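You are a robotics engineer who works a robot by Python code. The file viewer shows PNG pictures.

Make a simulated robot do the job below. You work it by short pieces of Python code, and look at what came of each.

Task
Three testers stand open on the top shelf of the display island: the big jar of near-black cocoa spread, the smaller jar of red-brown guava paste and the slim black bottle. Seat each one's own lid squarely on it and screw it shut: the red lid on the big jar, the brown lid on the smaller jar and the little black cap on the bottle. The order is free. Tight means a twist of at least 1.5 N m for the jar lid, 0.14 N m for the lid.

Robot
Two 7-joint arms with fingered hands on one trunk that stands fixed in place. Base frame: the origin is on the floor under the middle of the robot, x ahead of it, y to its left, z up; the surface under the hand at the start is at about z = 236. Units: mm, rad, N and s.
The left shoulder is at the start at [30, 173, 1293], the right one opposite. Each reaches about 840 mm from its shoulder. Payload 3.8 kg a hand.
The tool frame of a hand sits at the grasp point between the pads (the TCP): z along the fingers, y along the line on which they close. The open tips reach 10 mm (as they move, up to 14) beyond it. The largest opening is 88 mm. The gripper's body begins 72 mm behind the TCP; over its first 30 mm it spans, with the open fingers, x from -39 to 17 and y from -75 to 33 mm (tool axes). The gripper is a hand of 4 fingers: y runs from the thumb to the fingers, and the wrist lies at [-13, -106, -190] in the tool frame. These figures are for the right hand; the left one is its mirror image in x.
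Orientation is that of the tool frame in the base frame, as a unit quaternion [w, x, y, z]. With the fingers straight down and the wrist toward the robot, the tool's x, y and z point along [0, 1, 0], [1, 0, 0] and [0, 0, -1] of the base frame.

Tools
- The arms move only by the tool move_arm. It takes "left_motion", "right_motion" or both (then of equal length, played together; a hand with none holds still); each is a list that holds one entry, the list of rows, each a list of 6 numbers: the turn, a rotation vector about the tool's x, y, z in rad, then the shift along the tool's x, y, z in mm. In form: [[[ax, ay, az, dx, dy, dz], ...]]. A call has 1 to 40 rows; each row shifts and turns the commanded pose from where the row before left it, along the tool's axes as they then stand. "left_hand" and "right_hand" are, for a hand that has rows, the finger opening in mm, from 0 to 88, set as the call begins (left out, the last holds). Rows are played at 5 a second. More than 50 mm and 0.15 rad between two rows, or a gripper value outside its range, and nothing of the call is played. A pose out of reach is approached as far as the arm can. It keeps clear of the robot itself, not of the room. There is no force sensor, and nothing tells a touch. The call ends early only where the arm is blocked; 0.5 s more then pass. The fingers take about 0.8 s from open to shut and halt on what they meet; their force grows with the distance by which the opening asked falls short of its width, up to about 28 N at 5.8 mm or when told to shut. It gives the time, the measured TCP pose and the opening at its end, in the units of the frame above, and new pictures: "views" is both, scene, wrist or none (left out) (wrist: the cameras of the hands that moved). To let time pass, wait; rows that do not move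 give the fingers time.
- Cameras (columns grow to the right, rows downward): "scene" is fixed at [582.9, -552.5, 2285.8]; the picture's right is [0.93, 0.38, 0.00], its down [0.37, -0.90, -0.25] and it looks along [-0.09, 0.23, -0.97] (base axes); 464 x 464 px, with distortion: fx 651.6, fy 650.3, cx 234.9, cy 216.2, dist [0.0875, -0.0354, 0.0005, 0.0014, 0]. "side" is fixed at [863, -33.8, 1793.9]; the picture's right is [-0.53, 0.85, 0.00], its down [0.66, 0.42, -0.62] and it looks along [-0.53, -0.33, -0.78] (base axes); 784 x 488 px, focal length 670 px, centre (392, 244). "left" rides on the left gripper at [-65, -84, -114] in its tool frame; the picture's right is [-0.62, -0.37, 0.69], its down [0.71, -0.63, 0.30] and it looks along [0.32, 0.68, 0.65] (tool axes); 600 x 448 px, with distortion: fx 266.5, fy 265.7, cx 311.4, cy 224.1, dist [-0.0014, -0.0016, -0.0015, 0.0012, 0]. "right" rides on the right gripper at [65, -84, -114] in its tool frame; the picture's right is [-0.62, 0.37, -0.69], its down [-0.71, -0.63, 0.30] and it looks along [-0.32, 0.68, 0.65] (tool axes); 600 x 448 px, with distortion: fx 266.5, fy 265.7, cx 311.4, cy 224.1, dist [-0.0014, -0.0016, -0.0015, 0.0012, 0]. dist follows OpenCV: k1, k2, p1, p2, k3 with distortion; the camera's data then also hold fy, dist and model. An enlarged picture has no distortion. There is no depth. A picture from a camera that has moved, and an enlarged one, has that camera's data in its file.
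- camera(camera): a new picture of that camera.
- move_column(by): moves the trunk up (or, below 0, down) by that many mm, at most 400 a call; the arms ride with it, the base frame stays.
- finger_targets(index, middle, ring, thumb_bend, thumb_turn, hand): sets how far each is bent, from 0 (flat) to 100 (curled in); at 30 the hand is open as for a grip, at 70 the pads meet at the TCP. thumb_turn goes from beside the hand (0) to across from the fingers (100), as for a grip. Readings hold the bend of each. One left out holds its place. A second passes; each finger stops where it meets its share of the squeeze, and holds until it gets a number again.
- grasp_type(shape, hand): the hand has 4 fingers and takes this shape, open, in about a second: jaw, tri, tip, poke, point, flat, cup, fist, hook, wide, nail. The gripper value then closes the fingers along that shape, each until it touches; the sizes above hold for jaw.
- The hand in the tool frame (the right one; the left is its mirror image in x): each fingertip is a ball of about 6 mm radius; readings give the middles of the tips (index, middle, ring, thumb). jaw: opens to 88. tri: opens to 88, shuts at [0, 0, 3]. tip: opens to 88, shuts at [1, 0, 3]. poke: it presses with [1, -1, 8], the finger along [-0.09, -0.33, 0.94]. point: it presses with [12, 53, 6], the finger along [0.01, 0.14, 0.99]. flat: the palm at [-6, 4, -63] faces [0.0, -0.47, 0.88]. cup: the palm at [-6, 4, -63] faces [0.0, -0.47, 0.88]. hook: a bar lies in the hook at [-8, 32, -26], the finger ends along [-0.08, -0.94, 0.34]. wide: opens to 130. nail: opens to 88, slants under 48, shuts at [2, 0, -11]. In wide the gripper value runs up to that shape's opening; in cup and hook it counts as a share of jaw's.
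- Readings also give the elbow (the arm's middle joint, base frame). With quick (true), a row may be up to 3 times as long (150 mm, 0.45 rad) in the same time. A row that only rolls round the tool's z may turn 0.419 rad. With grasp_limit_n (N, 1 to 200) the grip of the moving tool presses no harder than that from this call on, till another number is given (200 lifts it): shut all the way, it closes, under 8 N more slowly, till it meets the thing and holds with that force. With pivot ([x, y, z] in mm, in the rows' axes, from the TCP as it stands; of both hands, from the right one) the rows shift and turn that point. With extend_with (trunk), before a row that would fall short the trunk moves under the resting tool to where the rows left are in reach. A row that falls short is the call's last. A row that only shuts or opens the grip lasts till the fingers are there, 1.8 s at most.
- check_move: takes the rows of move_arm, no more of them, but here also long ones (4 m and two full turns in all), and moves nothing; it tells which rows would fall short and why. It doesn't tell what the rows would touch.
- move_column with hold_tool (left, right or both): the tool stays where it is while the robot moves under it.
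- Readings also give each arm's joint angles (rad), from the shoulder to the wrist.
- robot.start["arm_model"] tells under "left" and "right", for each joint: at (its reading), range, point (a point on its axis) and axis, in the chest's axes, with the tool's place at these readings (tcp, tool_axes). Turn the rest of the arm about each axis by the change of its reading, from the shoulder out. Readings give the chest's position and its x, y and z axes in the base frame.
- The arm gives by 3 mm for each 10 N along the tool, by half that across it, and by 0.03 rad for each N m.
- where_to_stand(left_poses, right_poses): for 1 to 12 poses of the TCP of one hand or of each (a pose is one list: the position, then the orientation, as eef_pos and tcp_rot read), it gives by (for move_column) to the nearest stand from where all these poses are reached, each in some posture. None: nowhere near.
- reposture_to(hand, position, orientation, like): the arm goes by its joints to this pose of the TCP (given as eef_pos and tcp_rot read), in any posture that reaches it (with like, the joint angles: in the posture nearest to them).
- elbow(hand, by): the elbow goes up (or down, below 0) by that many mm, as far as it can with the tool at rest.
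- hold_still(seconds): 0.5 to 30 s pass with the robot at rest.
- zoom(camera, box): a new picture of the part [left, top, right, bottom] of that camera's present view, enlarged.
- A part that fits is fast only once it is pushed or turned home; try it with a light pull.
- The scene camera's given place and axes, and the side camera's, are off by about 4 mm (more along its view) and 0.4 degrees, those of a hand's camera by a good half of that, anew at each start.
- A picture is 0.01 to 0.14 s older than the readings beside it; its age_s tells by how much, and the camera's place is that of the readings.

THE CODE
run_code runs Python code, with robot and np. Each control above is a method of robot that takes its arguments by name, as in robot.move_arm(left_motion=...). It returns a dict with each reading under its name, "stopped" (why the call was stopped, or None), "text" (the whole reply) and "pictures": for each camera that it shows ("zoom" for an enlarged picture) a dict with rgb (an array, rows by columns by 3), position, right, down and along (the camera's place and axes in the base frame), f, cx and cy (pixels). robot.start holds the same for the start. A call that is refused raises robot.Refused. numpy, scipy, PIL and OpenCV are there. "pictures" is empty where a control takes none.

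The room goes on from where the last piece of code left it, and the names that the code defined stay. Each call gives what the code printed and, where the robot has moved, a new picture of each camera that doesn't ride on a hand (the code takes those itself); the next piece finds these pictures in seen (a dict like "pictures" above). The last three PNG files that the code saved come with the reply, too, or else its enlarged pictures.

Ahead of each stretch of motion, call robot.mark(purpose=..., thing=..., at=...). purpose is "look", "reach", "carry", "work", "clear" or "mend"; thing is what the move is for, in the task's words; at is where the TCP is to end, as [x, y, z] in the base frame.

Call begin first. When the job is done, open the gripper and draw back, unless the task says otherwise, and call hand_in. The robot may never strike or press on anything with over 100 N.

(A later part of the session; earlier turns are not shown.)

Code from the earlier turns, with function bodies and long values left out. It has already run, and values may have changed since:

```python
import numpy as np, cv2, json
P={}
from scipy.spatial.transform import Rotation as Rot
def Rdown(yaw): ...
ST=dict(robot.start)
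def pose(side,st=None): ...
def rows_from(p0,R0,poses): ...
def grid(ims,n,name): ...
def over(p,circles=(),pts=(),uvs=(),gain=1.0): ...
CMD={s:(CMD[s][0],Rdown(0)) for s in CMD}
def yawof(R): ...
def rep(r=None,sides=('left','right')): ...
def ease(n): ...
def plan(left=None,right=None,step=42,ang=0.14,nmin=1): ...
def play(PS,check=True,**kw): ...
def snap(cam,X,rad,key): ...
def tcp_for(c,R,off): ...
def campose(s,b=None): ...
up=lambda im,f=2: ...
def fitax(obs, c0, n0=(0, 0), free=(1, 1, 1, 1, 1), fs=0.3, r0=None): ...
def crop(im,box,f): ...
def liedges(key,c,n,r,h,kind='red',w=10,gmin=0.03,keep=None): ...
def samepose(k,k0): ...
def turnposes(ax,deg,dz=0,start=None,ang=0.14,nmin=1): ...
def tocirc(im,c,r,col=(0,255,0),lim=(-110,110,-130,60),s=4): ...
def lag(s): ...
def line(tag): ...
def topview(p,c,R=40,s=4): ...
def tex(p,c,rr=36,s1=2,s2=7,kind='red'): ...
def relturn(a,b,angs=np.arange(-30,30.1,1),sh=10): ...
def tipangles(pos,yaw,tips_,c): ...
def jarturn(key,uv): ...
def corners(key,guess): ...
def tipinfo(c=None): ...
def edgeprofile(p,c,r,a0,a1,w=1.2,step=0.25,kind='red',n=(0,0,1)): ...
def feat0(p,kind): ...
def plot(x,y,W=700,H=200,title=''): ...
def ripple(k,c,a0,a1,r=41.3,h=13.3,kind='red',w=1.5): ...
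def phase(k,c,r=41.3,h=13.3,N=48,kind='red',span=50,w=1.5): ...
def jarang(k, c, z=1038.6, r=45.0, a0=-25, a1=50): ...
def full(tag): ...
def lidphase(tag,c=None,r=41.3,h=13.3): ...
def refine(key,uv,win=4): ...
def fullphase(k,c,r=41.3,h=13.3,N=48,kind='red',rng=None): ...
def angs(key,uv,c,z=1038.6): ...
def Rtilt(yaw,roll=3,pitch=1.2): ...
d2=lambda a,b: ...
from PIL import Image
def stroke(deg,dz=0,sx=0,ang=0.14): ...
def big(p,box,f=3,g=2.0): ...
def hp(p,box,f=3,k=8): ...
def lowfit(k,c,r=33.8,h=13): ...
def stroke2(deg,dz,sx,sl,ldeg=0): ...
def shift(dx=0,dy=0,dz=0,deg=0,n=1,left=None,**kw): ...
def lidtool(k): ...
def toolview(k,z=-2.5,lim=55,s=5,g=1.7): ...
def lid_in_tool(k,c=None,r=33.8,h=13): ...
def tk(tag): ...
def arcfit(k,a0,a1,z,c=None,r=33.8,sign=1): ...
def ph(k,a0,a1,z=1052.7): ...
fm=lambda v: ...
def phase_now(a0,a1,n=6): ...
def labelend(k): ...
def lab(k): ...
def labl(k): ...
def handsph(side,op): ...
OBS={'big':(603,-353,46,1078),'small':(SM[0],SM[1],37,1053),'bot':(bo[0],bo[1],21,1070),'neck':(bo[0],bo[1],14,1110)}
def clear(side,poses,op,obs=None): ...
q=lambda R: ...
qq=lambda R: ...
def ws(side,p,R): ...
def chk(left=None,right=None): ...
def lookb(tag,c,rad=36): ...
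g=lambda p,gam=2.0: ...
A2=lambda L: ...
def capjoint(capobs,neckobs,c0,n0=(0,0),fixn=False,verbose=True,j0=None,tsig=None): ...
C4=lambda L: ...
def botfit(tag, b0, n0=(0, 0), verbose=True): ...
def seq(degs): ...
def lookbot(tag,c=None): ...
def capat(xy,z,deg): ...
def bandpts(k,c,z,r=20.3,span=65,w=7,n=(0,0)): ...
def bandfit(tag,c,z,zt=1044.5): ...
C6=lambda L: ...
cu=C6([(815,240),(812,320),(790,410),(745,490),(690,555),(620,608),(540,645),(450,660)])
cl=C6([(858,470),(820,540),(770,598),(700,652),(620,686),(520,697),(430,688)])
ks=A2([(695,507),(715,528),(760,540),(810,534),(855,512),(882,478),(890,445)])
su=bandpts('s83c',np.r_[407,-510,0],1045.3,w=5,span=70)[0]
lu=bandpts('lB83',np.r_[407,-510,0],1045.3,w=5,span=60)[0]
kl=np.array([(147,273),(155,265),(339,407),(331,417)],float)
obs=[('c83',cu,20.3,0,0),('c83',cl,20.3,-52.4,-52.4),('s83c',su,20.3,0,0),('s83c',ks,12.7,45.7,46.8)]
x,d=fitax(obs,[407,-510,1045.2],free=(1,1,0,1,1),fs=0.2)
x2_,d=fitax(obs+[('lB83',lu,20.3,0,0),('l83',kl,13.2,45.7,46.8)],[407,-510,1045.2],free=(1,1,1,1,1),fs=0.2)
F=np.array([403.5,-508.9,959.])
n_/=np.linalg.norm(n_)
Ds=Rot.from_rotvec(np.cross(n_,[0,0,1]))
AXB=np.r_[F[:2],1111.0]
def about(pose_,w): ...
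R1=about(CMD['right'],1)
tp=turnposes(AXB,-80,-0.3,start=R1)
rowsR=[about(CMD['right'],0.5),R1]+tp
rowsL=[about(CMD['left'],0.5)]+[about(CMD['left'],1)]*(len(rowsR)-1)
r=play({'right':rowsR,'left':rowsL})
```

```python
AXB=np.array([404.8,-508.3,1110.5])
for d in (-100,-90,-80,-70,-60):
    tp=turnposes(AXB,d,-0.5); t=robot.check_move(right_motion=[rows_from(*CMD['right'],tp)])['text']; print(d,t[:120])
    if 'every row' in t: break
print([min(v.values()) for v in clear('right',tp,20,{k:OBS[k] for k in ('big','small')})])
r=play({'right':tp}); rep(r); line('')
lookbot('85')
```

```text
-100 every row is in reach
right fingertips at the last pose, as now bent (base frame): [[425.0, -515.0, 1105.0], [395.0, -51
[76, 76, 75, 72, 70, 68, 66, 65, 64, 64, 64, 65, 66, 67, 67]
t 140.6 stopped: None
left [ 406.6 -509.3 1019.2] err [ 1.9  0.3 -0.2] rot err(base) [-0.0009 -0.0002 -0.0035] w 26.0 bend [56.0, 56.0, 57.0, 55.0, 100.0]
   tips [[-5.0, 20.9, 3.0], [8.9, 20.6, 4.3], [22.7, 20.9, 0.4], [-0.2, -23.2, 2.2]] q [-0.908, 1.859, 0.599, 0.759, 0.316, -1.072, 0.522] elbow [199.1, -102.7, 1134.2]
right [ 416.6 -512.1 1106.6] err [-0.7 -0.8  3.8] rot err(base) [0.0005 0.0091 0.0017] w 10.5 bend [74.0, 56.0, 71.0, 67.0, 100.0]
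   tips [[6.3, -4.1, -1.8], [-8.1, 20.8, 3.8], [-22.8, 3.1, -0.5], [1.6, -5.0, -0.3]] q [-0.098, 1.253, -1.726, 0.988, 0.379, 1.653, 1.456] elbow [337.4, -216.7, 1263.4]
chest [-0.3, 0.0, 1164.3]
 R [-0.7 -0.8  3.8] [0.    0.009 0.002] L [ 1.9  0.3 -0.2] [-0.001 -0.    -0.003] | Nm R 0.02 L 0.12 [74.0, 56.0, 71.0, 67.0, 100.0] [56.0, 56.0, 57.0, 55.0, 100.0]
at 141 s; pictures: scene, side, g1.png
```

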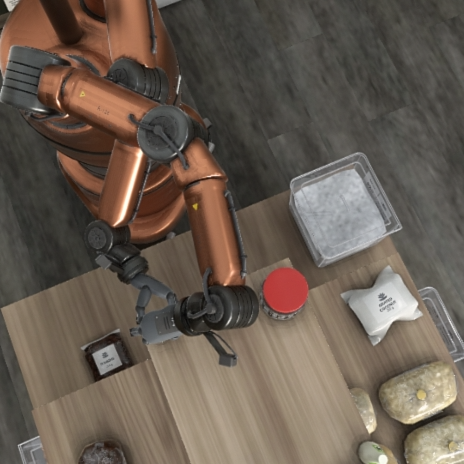

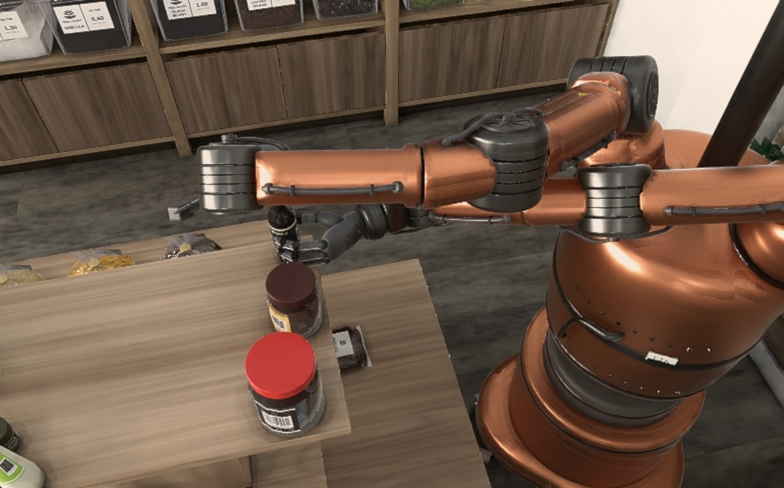

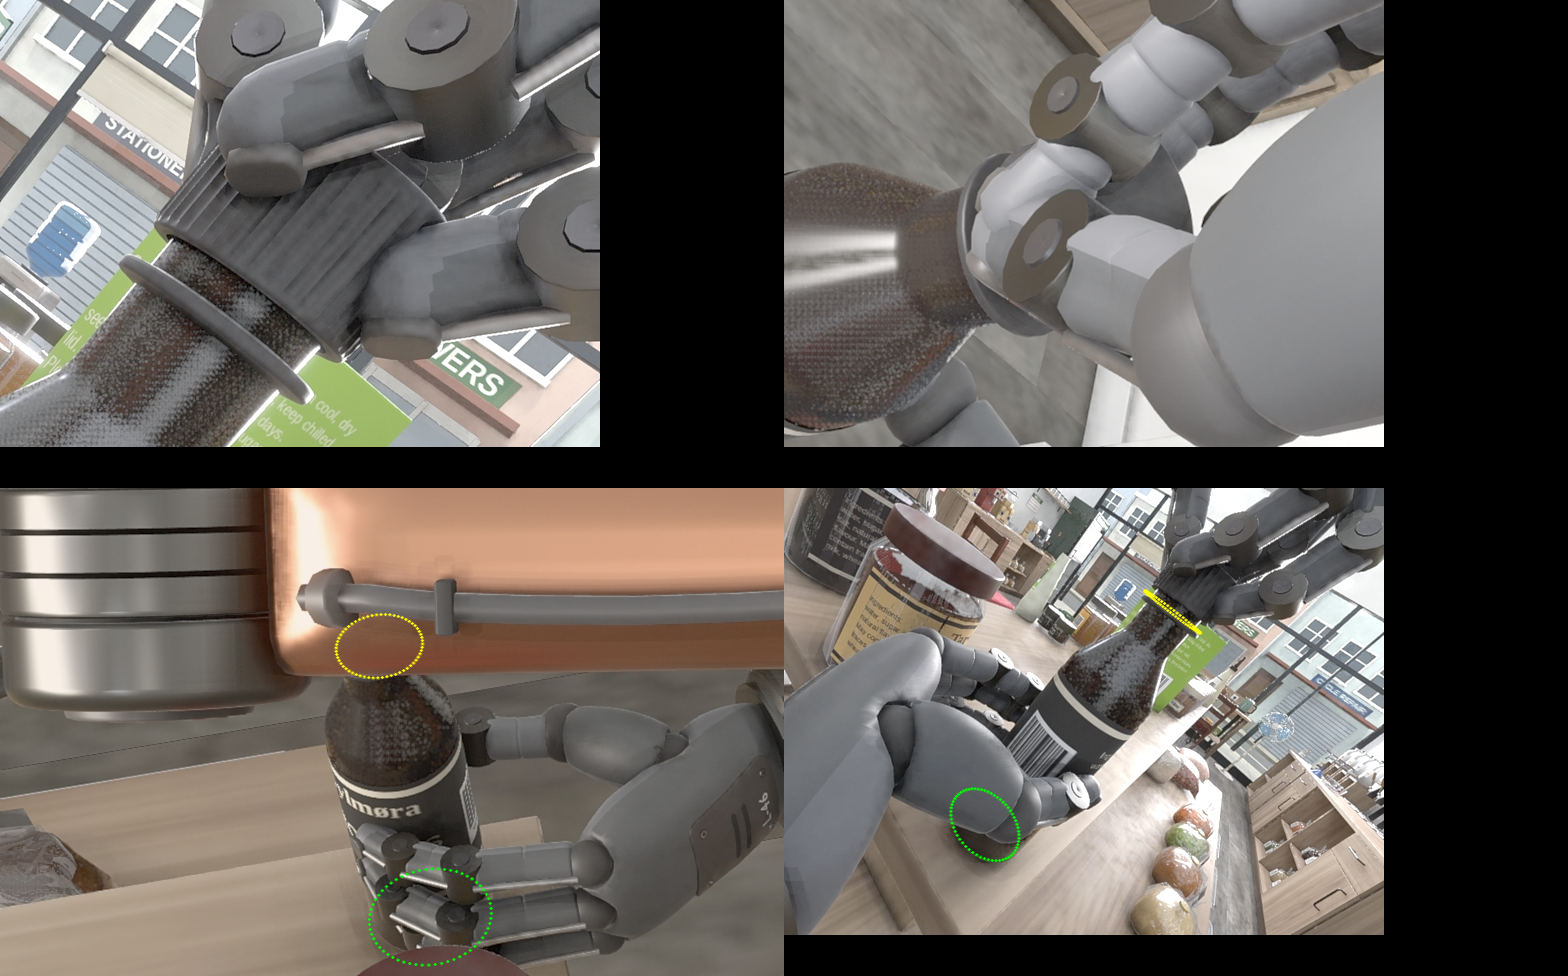

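```python
p0,R0=CMD['right']; AXB=np.array([405.8,-509.3,1109.4])
print(R0.T@(AXB-p0),yawof(R0))
off0=R0.T@(AXB-p0); y0=yawof(R0); Rrel0=Rdown(y0).T@R0; Rrel1=Rdown(0).T@Rtilt(0,3,0.8); dv=Rot.from_matrix(Rrel0.T@Rrel1).as_rotvec()
off1=np.array([-1.5,0.0,-3.7])
N=22; rows=[(p0,R0),(p0,R0)]
for t in ease(N):
    w=min(1,t*2.5); w=w*w*(3-2*w); R=Rdown(y0+(10-y0)*t)@Rrel0@Rot.from_rotvec(dv*w).as_matrix(); rows.append((AXB-R@(off0+(off1-off0)*w),R))
rr_=np.array(rows_from(p0,R0,rows)); print(np.linalg.norm(rr_[:,:3],axis=1).max())
print(robot.check_move(right_motion=[rr_.tolist()])['text'][:200])
robot.mark(purpose='work',thing='little black cap: swing back for the next stroke',at=[float(v) for v in rows[-1][0]])
r=play({'right':rows},right_hand=54); rep(r); tipinfo(AXB)
lookbot('86')
```

```text
[-9.04368022  8.94495987 -4.25905494] -143.64350502438455
0.14225922006312286
every row is in reach
right fingertips at the last pose, as now bent (base frame): [[401.0, -504.0, 1109.0], [428.0, -514.0, 1103.0], [414.0, -531.0, 1106.0], [401.0, -508.0, 1107.0]]
t 147.3 stopped: None
left [ 406.5 -509.  1018.8] err [ 1.8  0.6 -0.6] rot err(base) [-0.0001  0.0009 -0.0003] w 25.0 bend [58.0, 57.0, 57.0, 55.0, 100.0]
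   tips [[-5.5, 19.9, 2.6], [8.9, 19.7, 3.0], [23.3, 20.0, 1.1], [-1.1, -25.2, 3.5]] q [-0.906, 1.855, 0.599, 0.768, 0.316, -1.075, 0.522] elbow [199.7, -100.5, 1135.3]
right [ 405.5 -508.6 1105. ] err [-0.1 -1.  -0.8] rot err(base) [-0.0013  0.0021  0.0029] w 54.0 bend [45.0, 45.0, 45.0, 45.0, 99.0]
   tips [[4.4, 33.4, 3.6], [-8.4, 33.1, 3.9], [-23.8, 33.7, -1.0], [0.5, -33.7, 3.6]] q [0.525, 0.276, -0.398, 1.599, 0.675, 0.853, -1.501] elbow [124.4, -342.9, 1421.2]
chest [-0.1, -0.3, 1163.8]
    tips ang [  19.   -3.  -24. -172.] rad [33.7 33.8 40.7 33.9] z [1102.  1101.1 1105.2 1101. ] lid in tool [-0.5  0.2 -4.4] w 54.0 chest z 1163.8
at 147 s; pictures: scene, side, g1.png
```

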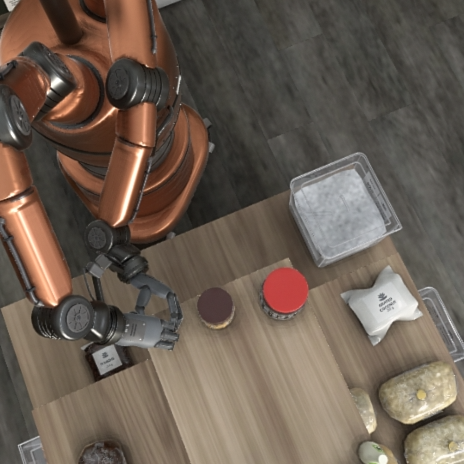

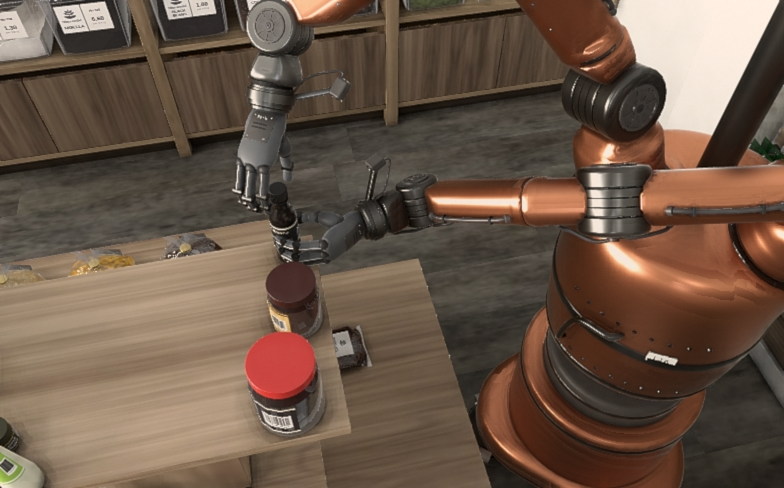

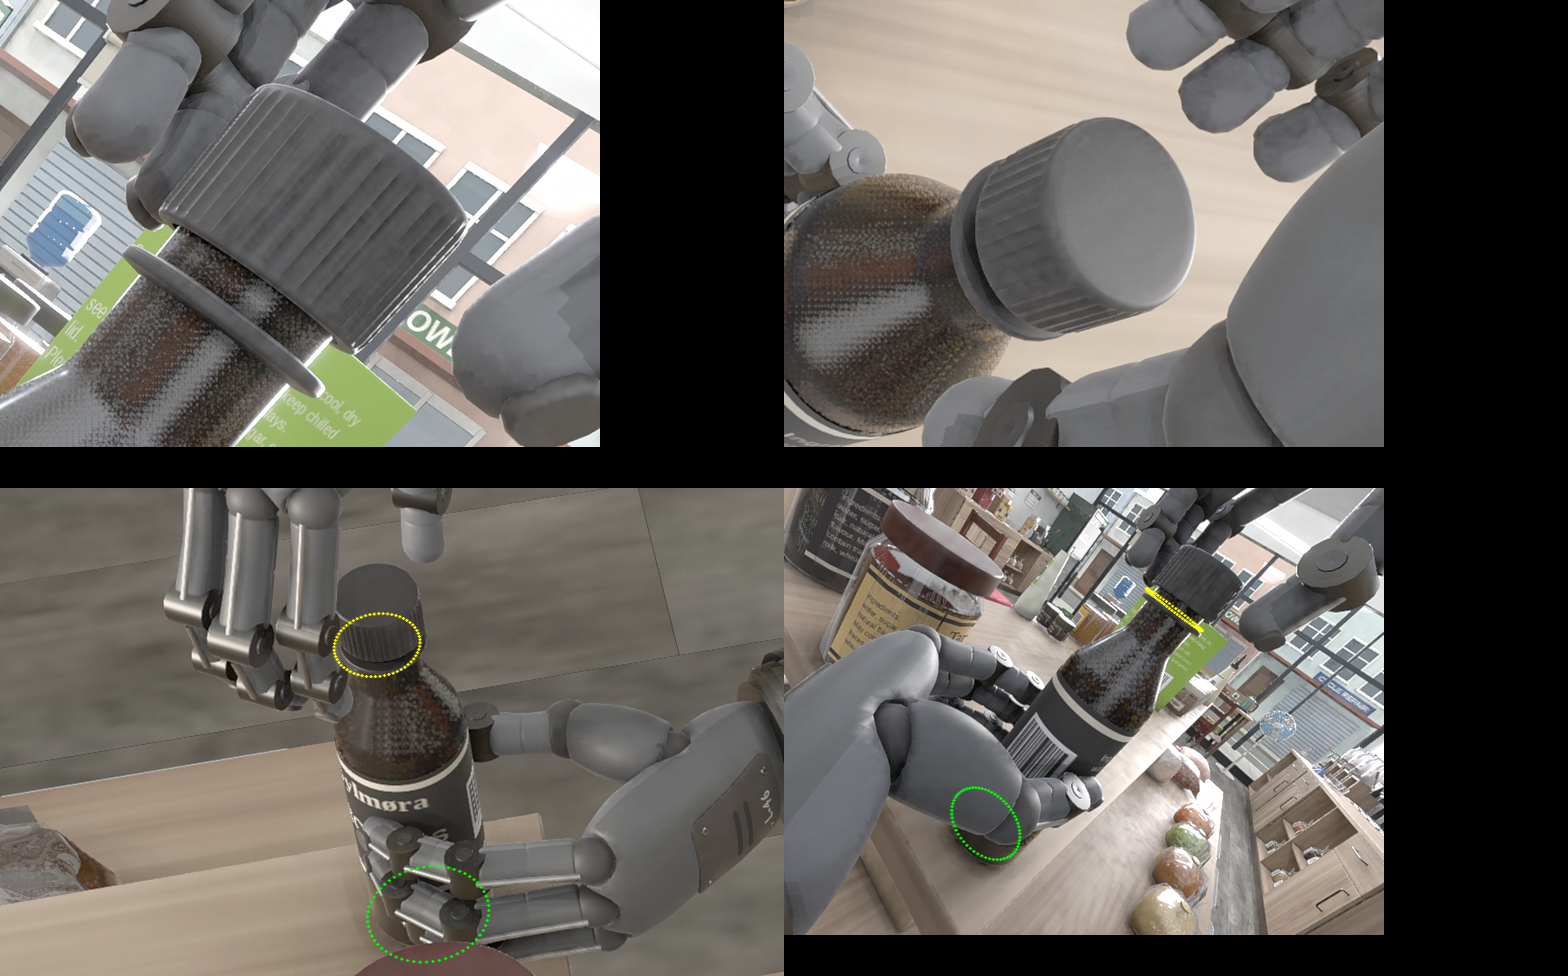

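```python
snap('side',AXB-[0,0,8],24,'s86c')
c=np.array([404.,-507.5,1109.4])
for it in range(2):
    o1=liedges('r86',c,[0,0,1],12.6,14.6,'dark',w=22 if it==0 else 8,gmin=3,keep=lambda u,v:u>300 or (v<150 and u>240))
    o2=liedges('s86c',c,[0,0,1],12.6,14.6,'dark',w=10 if it==0 else 5,gmin=1.2,keep=lambda u,v:u>345 and v<270)
    x,d=fitax([('r86',o1,12.6,-14.6,0)],c,free=(1,1,1,0,0),fs=0.15); xs,ds_=fitax([('s86c',o2,12.6,-14.6,0)],np.r_[c[:2],1109.4],free=(1,1,0,0,0),fs=0.15); c=np.r_[x[:2],1109.4]
    x0_,d0=fitax([('r86',o1,12.6,-14.6,0)],c,free=(1,1,0,0,0),fs=0.15); c=x0_[:3]
    print(x,d,'| z fixed',x0_,d0,'| side',xs,ds_)
T,R=campose('right',P['r86']); print('cap in tool (hand cam)',R.T@(x[:3]-T),R.T@(x0_[:3]-T),' in cmd frame (side)',CMD['right'][1].T@(xs[:3]-CMD['right'][0]))
tips=T+np.array(ST['right_fingertips'])@R.T
grid([over(P['r86'],[(x[:3],12.6),(x[:3]-[0,0,14.6],12.6)],pts=tips,uvs=o1,gain=1.6),over(P['s86c'],[(xs[:3],12.6),(xs[:3]-[0,0,14.6],12.6)],pts=tips,uvs=o2,gain=2)],2,'g1.png')
ub,obs=bandfit('86',c[:2],1044.5)
```

```text
[ 402.27 -507.75 1112.79    0.      0.      0.  ] [('r86', 0.08, 0.01)] | z fixed [ 405.6  -509.12 1109.4     0.      0.      0.  ] [('r86', 0.08, 0.07)] | side [ 402.39 -509.51 1109.4     0.      0.      0.  ] [('s86c', 0.22, -0.07)]
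[ 402.35 -507.78 1112.7     0.      0.      0.  ] [('r86', 0.07, 0.02)] | z fixed [ 405.58 -509.12 1109.4     0.      0.      0.  ] [('r86', 0.08, 0.08)] | side [ 405.11 -509.77 1109.4     0.      0.      0.  ] [('s86c', 0.17, -0.1)]
cap in tool (hand cam) [ 2.40179147 -4.30762191 -6.67410348] [ 0.33643171 -1.4108337  -3.43969362]  in cmd frame (side) [-1.84257227 -0.76080713 -3.72857876]
band [ 402.14 -509.95 1043.8 ] [('sB86', 0.06, -0.06), ('lB86', 0.45, 0.08)] [27, 27]
at 147 s; pictures: g1.png
```

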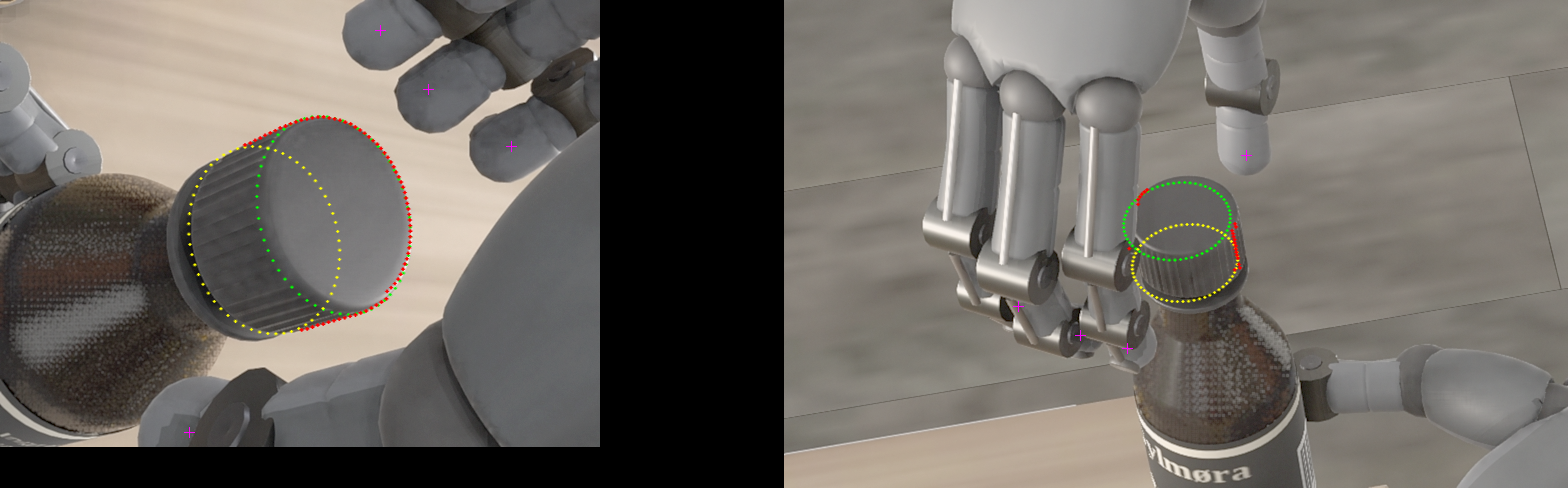

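```python
p,R=CMD['right']; pn=p+R[:,0]*[1,1,0]*3.0+R[:,1]*[1,1,0]*(-2.7)+[0,0,0.8]
robot.mark(purpose='work',thing='little black cap: grip and tighten it',at=[float(v) for v in pn])
r=play({'right':[(pn,R)]*5},right_hand=0,grasp_limit_n=16); rep(r); AXB=np.array([403.8,-508.7,1110.3]); tipinfo(AXB)
lookbot('87')
```

```text
t 148.8 stopped: None
left [ 404.3 -507.5 1019.3] err [-0.4  2.1 -0.1] rot err(base) [ 0.0014 -0.0018 -0.0035] w 25.1 bend [58.0, 57.0, 58.0, 55.0, 100.0]
   tips [[-5.5, 19.9, 2.6], [8.1, 20.5, 3.2], [22.7, 20.5, 0.4], [-1.1, -25.2, 3.5]] q [-0.906, 1.855, 0.599, 0.768, 0.316, -1.077, 0.522] elbow [200.9, -102.9, 1134.3]
right [ 402.9 -505.9 1107.9] err [ 0.5 -0.8  1.3] rot err(base) [-0.0012  0.0021  0.0016] w 19.5 bend [62.0, 62.0, 63.0, 59.0, 100.0]
   tips [[4.8, 14.6, 4.6], [-9.9, 14.3, 4.4], [-23.5, 14.8, -0.6], [0.4, -19.0, 3.1]] q [0.524, 0.262, -0.398, 1.618, 0.672, 0.845, -1.501] elbow [124.7, -340.4, 1425.0]
chest [-0.3, -0.3, 1163.8]
    tips ang [ 39. -16. -45. 180.] rad [16.3 15.5 25.1 19.7] z [1103.7 1103.2 1107.5 1104.6] lid in tool [-2.8  0.4 -2.5] w 19.5 chest z 1163.8
at 149 s; pictures: scene, side, g1.png
```

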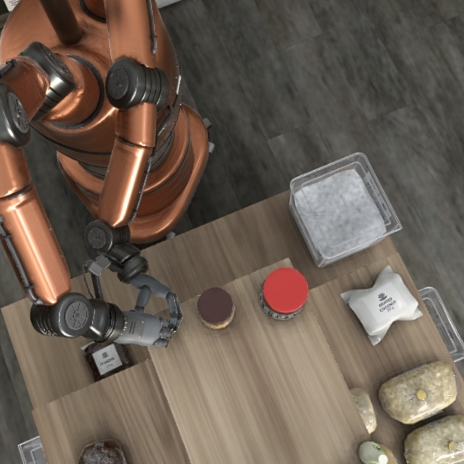

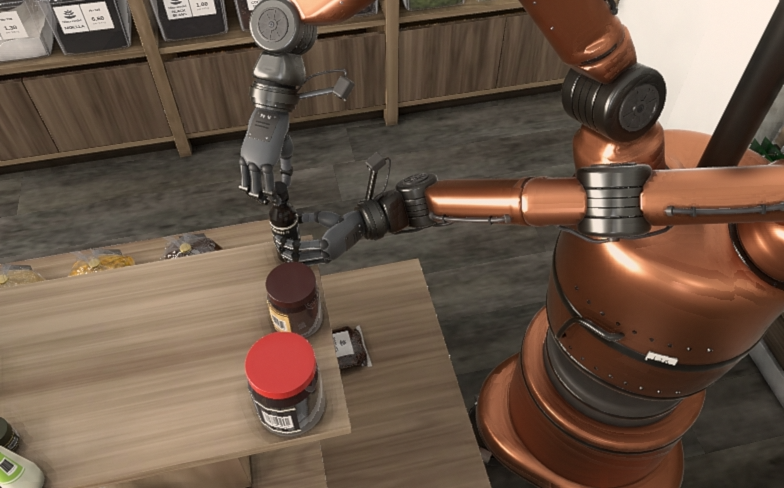

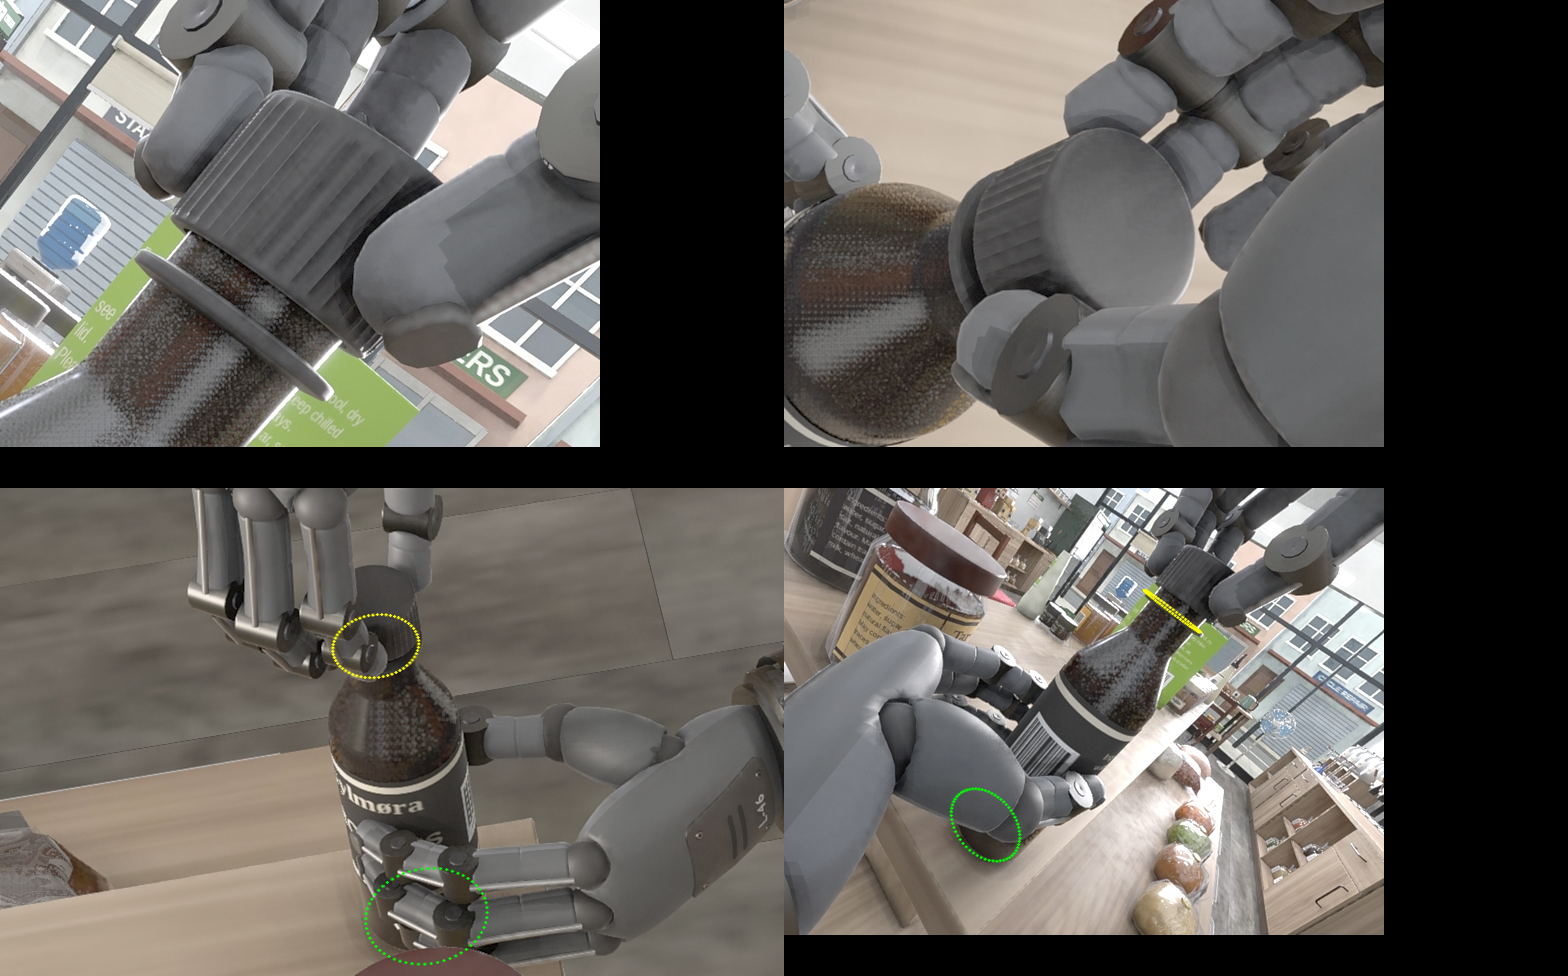

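```python
AXB=np.array([403.3,-508.8,1110.0]); AX=AXB; B0=[0.0005,-0.0015]
def st(tag):
    a,b,el=line(tag); T,R=pose('right'); print('     err tool',(R.T@lag('right')[0]).round(1),'tips',ST['right_fingertips'],'L tips',ST['left_fingertips']); return a,b
r=play({'right':turnposes(AXB,-45,-1.0)}); a,b=st('yaw %.0f'%yawof(CMD['right'][1])); snap('right',AXB-[0,0,8],30,'q0'); snap('left',AXB-[0,0,8],24,'w0'); keys=[0]
for i in range(1,4):
    if (a+b)/2>0.16 or ST['right_fingertips'][3][0]<-2.5: break
    r=stroke(-12,-0.1); a,b=st('yaw %.0f'%yawof(CMD['right'][1])); snap('right',AXB-[0,0,8],30,'q%d'%i); snap('left',AXB-[0,0,8],24,'w%d'%i); keys.append(i)
grid([g(P[k+str(i)],1.8) for i in keys for k in 'qw'],2,'g1.png')
```

```text
yaw -35 R [-0.3 -2.7  0.7] [ 0.002 -0.003  0.004] L [-0.   1.8 -0.1] [ 0.001  0.    -0.005] | Nm R 0.10 L 0.13 [64.0, 63.0, 69.0, 60.0, 100.0] [58.0, 57.0, 58.0, 55.0, 100.0]
     err tool [-2.4  1.3 -0.8] tips [[3.9, 13.0, 3.2], [-8.7, 13.9, 2.7], [-23.9, 8.5, -0.6], [-1.3, -16.3, 1.7]] L tips [[-5.5, 19.9, 2.6], [8.1, 20.5, 3.2], [22.7, 20.5, 0.4], [-1.7, -24.3, 1.7]]
yaw -47 R [ 1.1 -2.  -0.3] [ 0.003 -0.003  0.006] L [ 0.3  0.  -0.6] [-0.001 -0.002 -0.005] | Nm R 0.19 L 0.13 [64.0, 62.0, 69.0, 60.0, 100.0] [58.0, 57.0, 58.0, 55.0, 100.0]
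     err tool [-0.5  2.2  0.3] tips [[3.9, 13.0, 3.2], [-8.7, 13.9, 2.7], [-23.9, 8.5, -0.6], [-1.8, -16.6, 1.7]] L tips [[-5.5, 19.9, 2.6], [8.2, 19.6, 4.1], [22.7, 20.5, 0.4], [-1.7, -24.3, 1.7]]
yaw -59 R [ 2.3 -1.2  1.2] [ 0.005 -0.005  0.004] L [ 0.3  0.  -0.5] [-0.001 -0.002 -0.005] | Nm R 0.12 L 0.13 [66.0, 62.0, 69.0, 60.0, 100.0] [58.0, 57.0, 57.0, 55.0, 100.0]
     err tool [ 1.4  2.2 -1.1] tips [[4.4, 11.6, 1.4], [-9.7, 15.0, 2.8], [-23.9, 8.5, -0.6], [0.3, -16.2, 2.4]] L tips [[-5.5, 19.9, 2.6], [8.2, 19.6, 4.1], [22.7, 20.5, 0.4], [0.1, -25.2, 1.9]]
yaw -71 R [ 0.7 -1.5  0.9] [ 0.001 -0.002 -0.002] L [-1.8  1.6  2.1] [-0.002 -0.005 -0.002] | Nm R -0.07 L 0.00 [71.0, 70.0, 70.0, 64.0, 98.0] [58.0, 57.0, 57.0, 55.0, 100.0]
     err tool [ 0.3  1.7 -0.9] tips [[3.2, 5.7, 2.5], [-9.4, 8.2, 1.0], [-22.9, 6.0, -0.1], [7.1, -3.0, -1.3]] L tips [[-6.1, 18.4, 2.8], [8.2, 19.6, 4.1], [23.6, 21.2, 0.5], [0.1, -25.2, 1.9]]
at 153 s; pictures: scene, side, g1.png
```

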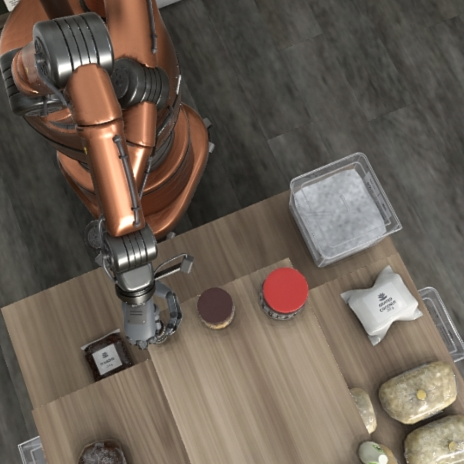

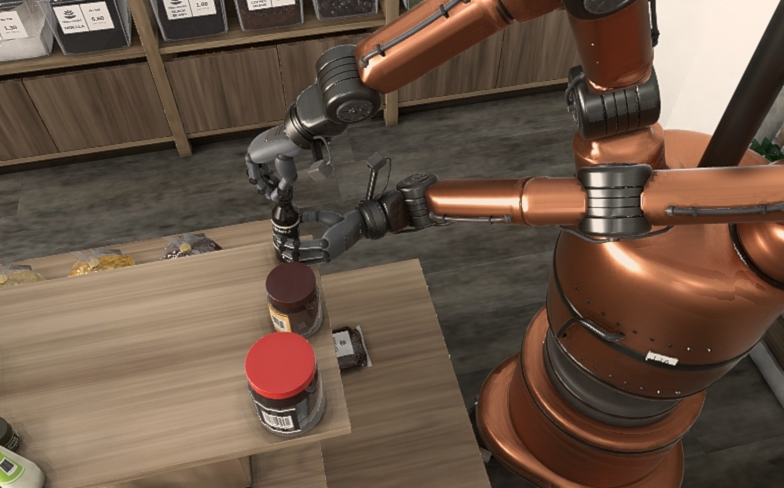

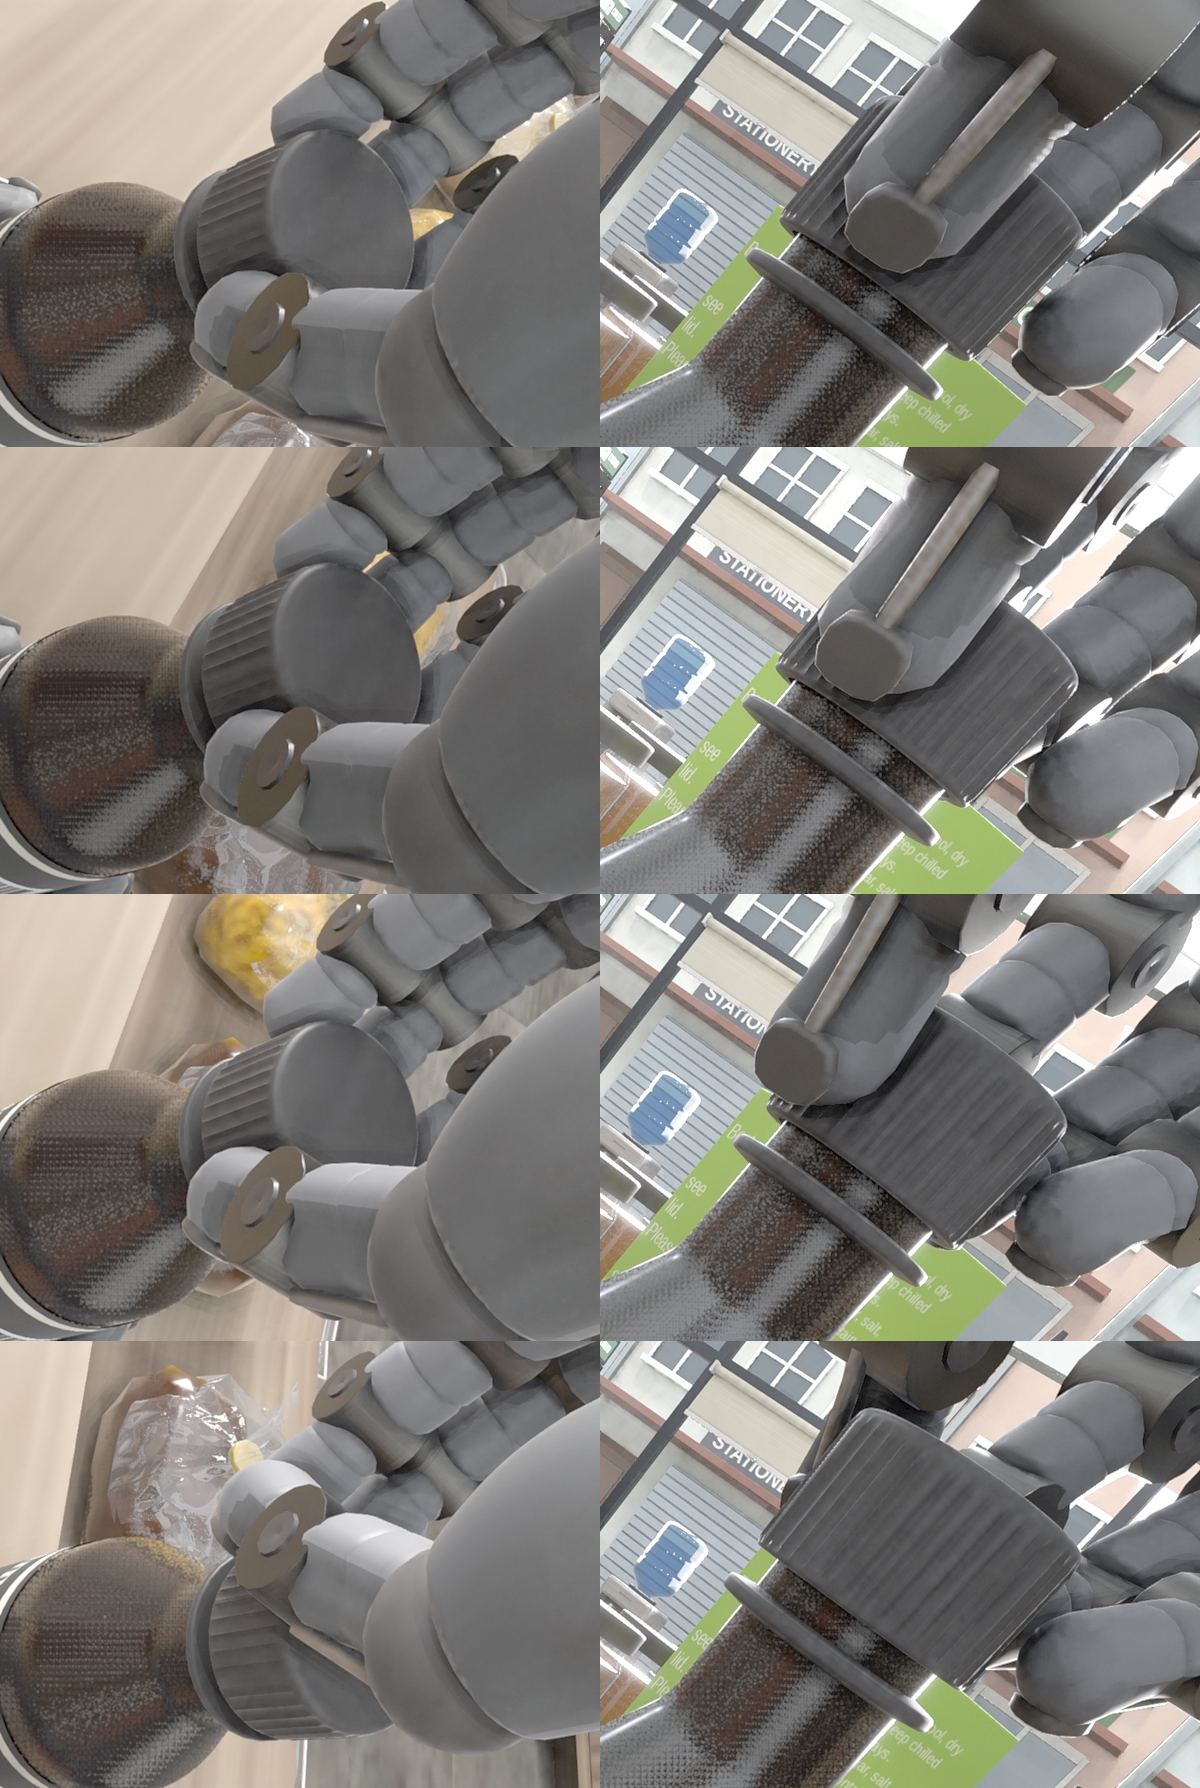

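```python
est=np.array([401.5,-503.5,1110.0])
Rn=Rtilt(-42,3,0.8); pn=tcp_for(est,Rn,[-1.0,0,-3.6]); p0,R0=CMD['right']
PS=plan(right=[(pn,Rn)],ang=0.13); PS['right']=[(p0,R0),(p0,R0)]+PS['right']
robot.mark(purpose='mend',thing='little black cap: grip anew after the thumb slid off',at=[float(v) for v in pn])
r=play(PS,right_hand=54,grasp_limit_n=200); rep(r)
snap('right',est-[0,0,8],30,'r88');snap('left',est-[0,0,8],24,'l88');snap('side',est-[0,0,25],30,'s88');snap('scene',est-[0,0,80],70,'c88')
Image.fromarray(up(g(P['s88'],2),2)).save('a.png');Image.fromarray(up(g(P['l88'],1.8),2)).save('b.png');grid([g(P['r88'],1.8),g(P['c88'],1.6)],2,'g1.png')
```

```text
t 155.9 stopped: None
left [ 404.  -509.9 1019.7] err [-0.7 -0.3  0.3] rot err(base) [-0.0013  0.0017 -0.0015] w 25.6 bend [58.0, 57.0, 58.0, 55.0, 100.0]
   tips [[-5.9, 19.6, 3.0], [7.8, 20.0, 3.1], [23.2, 20.4, -0.3], [0.1, -25.2, 1.9]] q [-0.908, 1.855, 0.599, 0.764, 0.318, -1.073, 0.52] elbow [201.5, -101.9, 1138.6]
right [ 402.3 -503.8 1107.1] err [-0.  -1.1  0.6] rot err(base) [0.0007 0.0019 0.0013] w 55.4 bend [45.0, 46.0, 46.0, 44.0, 99.0]
   tips [[5.4, 32.8, 4.6], [-9.5, 32.4, 3.9], [-23.1, 33.0, 0.1], [0.4, -33.7, 2.9]] q [-0.307, 0.182, -1.066, 1.932, -0.127, 0.229, 0.086] elbow [111.7, -286.8, 1457.9]
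chest [0.8, 0.5, 1163.8]
at 156 s; pictures: scene, side, a.png, b.png, g1.png
```

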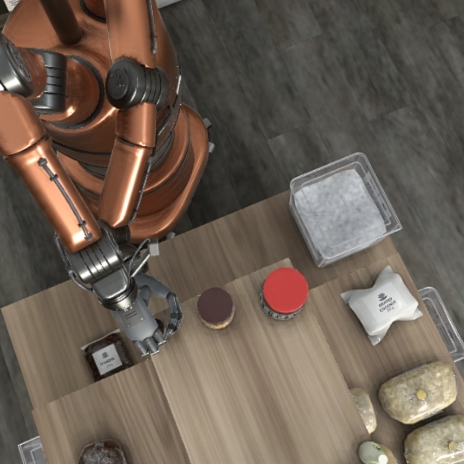

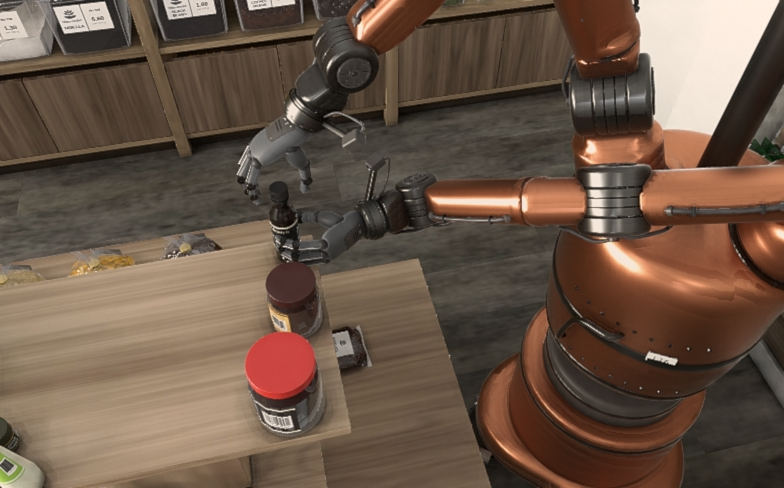

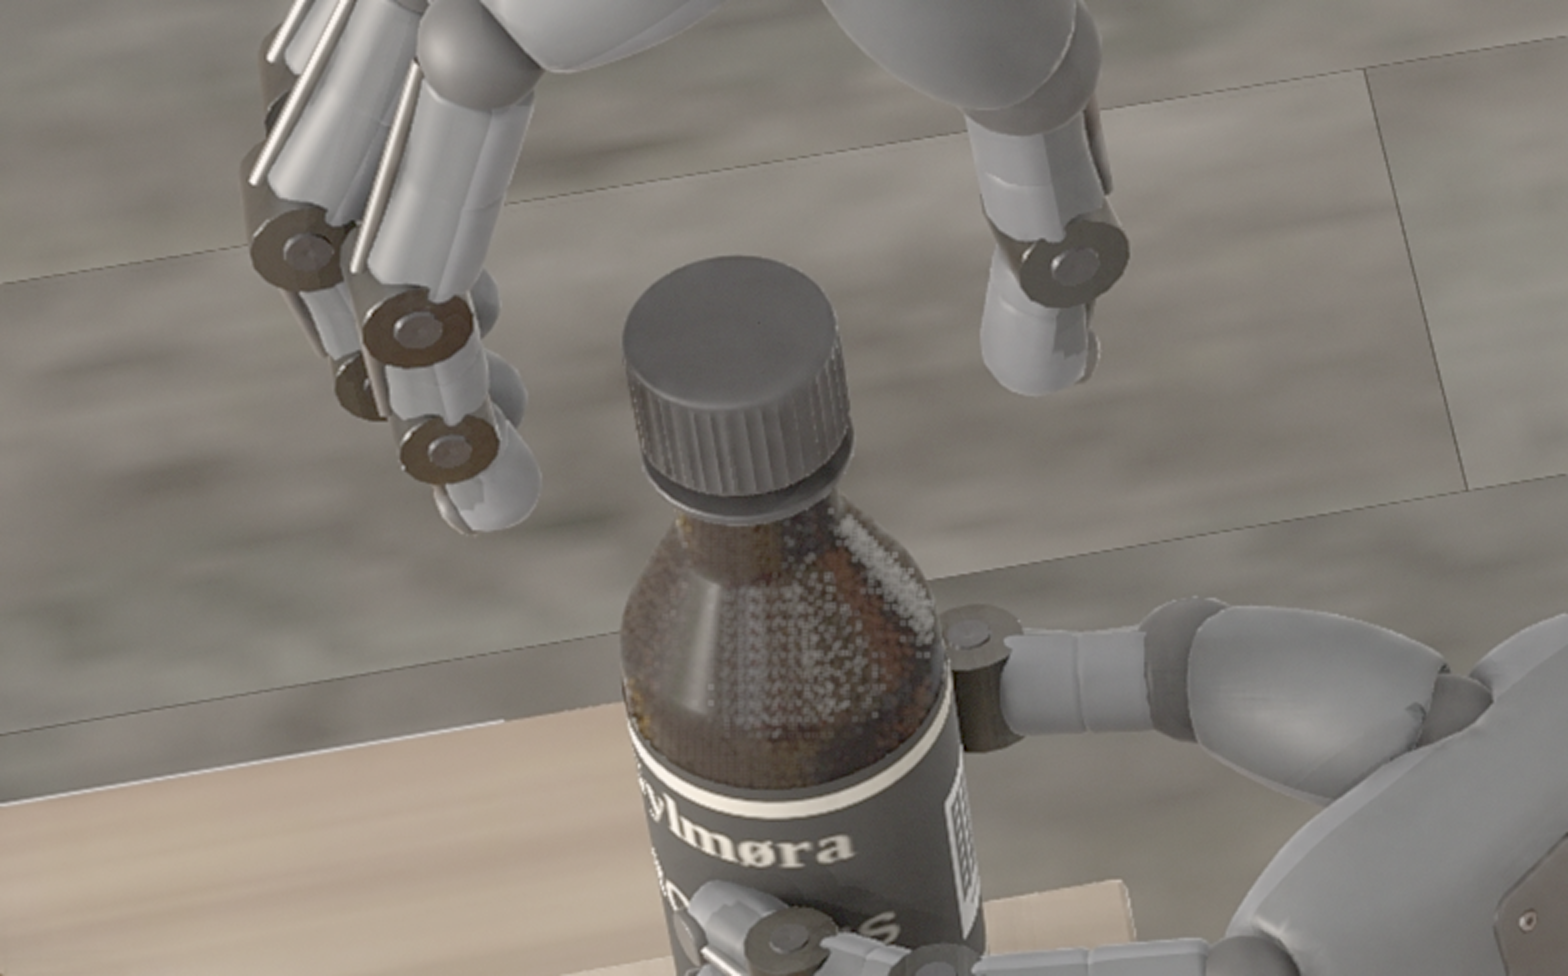

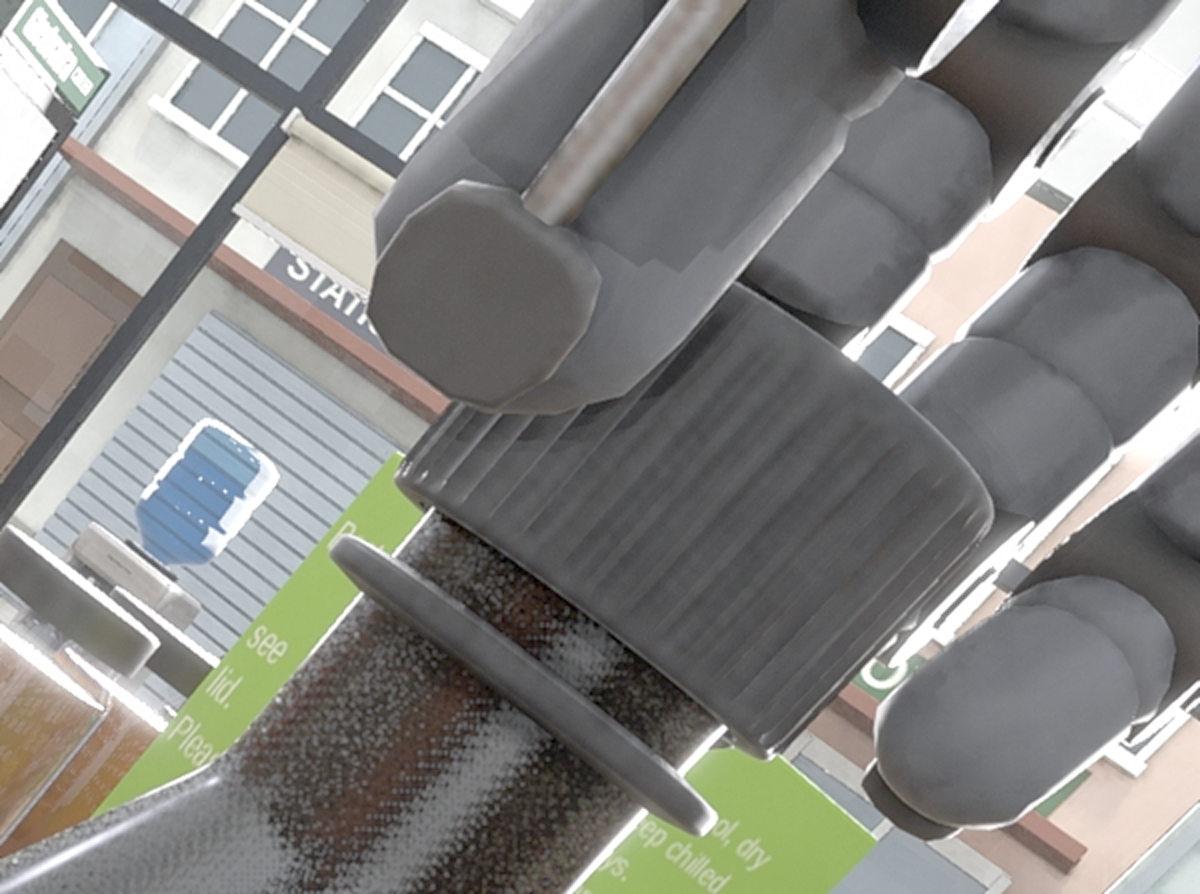

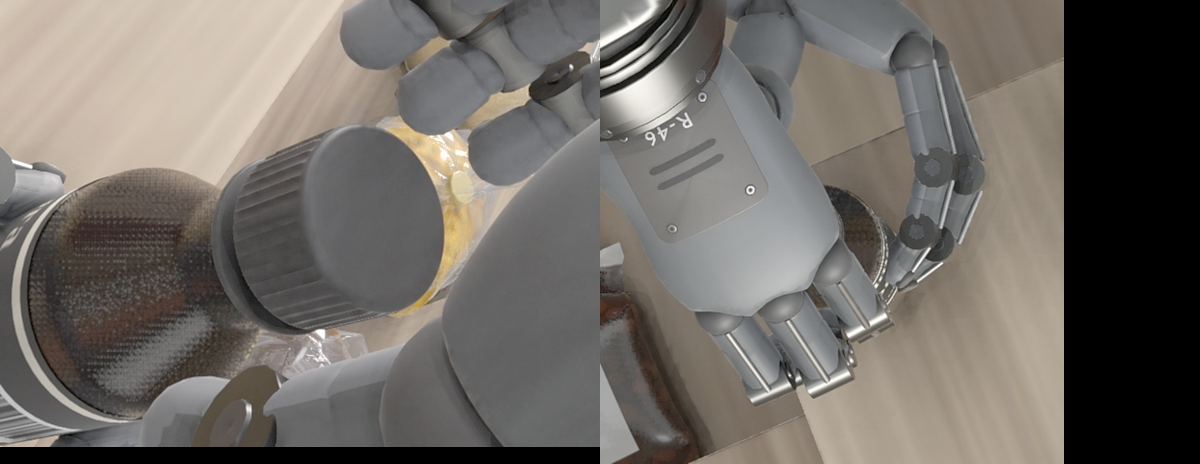

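```python
cS=A2([(623,340),(640,295),(680,265),(735,255),(790,268),(825,298),(840,345),(851,410),(632,400),(642,455)])
cSt=A2([(640,385),(680,404),(730,408),(790,390),(830,352)])
x,d=fitax([('s88',cS,12.6,-14.6,0)],[403.5,-508.7,1110],free=(1,1,0,0,0),fs=0.15); print('side',x,d)
cr=np.array([(365,125),(400,140),(430,180),(443,230),(436,280),(412,308),(380,316),(300,142),(260,163),(330,325)],float)
for z in (1109,1110,1111):
    xr,d=fitax([('r88',cr,12.6,-14.6,0)],[403.5,-508.7,z],free=(1,1,0,0,0),fs=0.15); xs,_=fitax([('s88',cS,12.6,-14.6,0)],[403.5,-508.7,z],free=(1,1,0,0,0),fs=0.15)
    T,R=campose('right',P['r88']); print(z,xr[:2],xs[:2],d,'tool',(R.T@(xr[:3]-T)).round(1))
su=bandpts('s88',np.r_[403,-509,0],1044.6,w=6,span=70)[0]
print('band',fitax([('s88',su,20.3,0,0)],[403,-509,1044.6],free=(1,1,0,0,0),fs=0.15))
print(CMD['right'][0],T)
```

```text
side [ 401.04 -509.45 1110.      0.      0.      0.  ] [('s88', 0.18, 0.07)]
1109 [ 400.91 -510.96] [ 400.35 -510.17] [('r88', 0.24, 0.2)] tool [-5.4  2.5 -3.3]
1110 [ 400.66 -509.89] [ 401.04 -509.45] [('r88', 0.21, 0.13)] tool [-4.7  1.6 -4.3]
1111 [ 400.41 -508.82] [ 401.73 -508.74] [('r88', 0.09, 0.05)] tool [-4.   0.7 -5.3]
band (array([ 401.27, -510.03, 1044.6 ,    0.  ,    0.  ,    0.  ]), [('s88', 0.04, 0.01)])
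[ 402.33162514 -502.65150485 1106.45762006] [ 402.79170777 -505.18732785 1105.90546195]
at 156 s; pictures: none, as the robot has not moved
```

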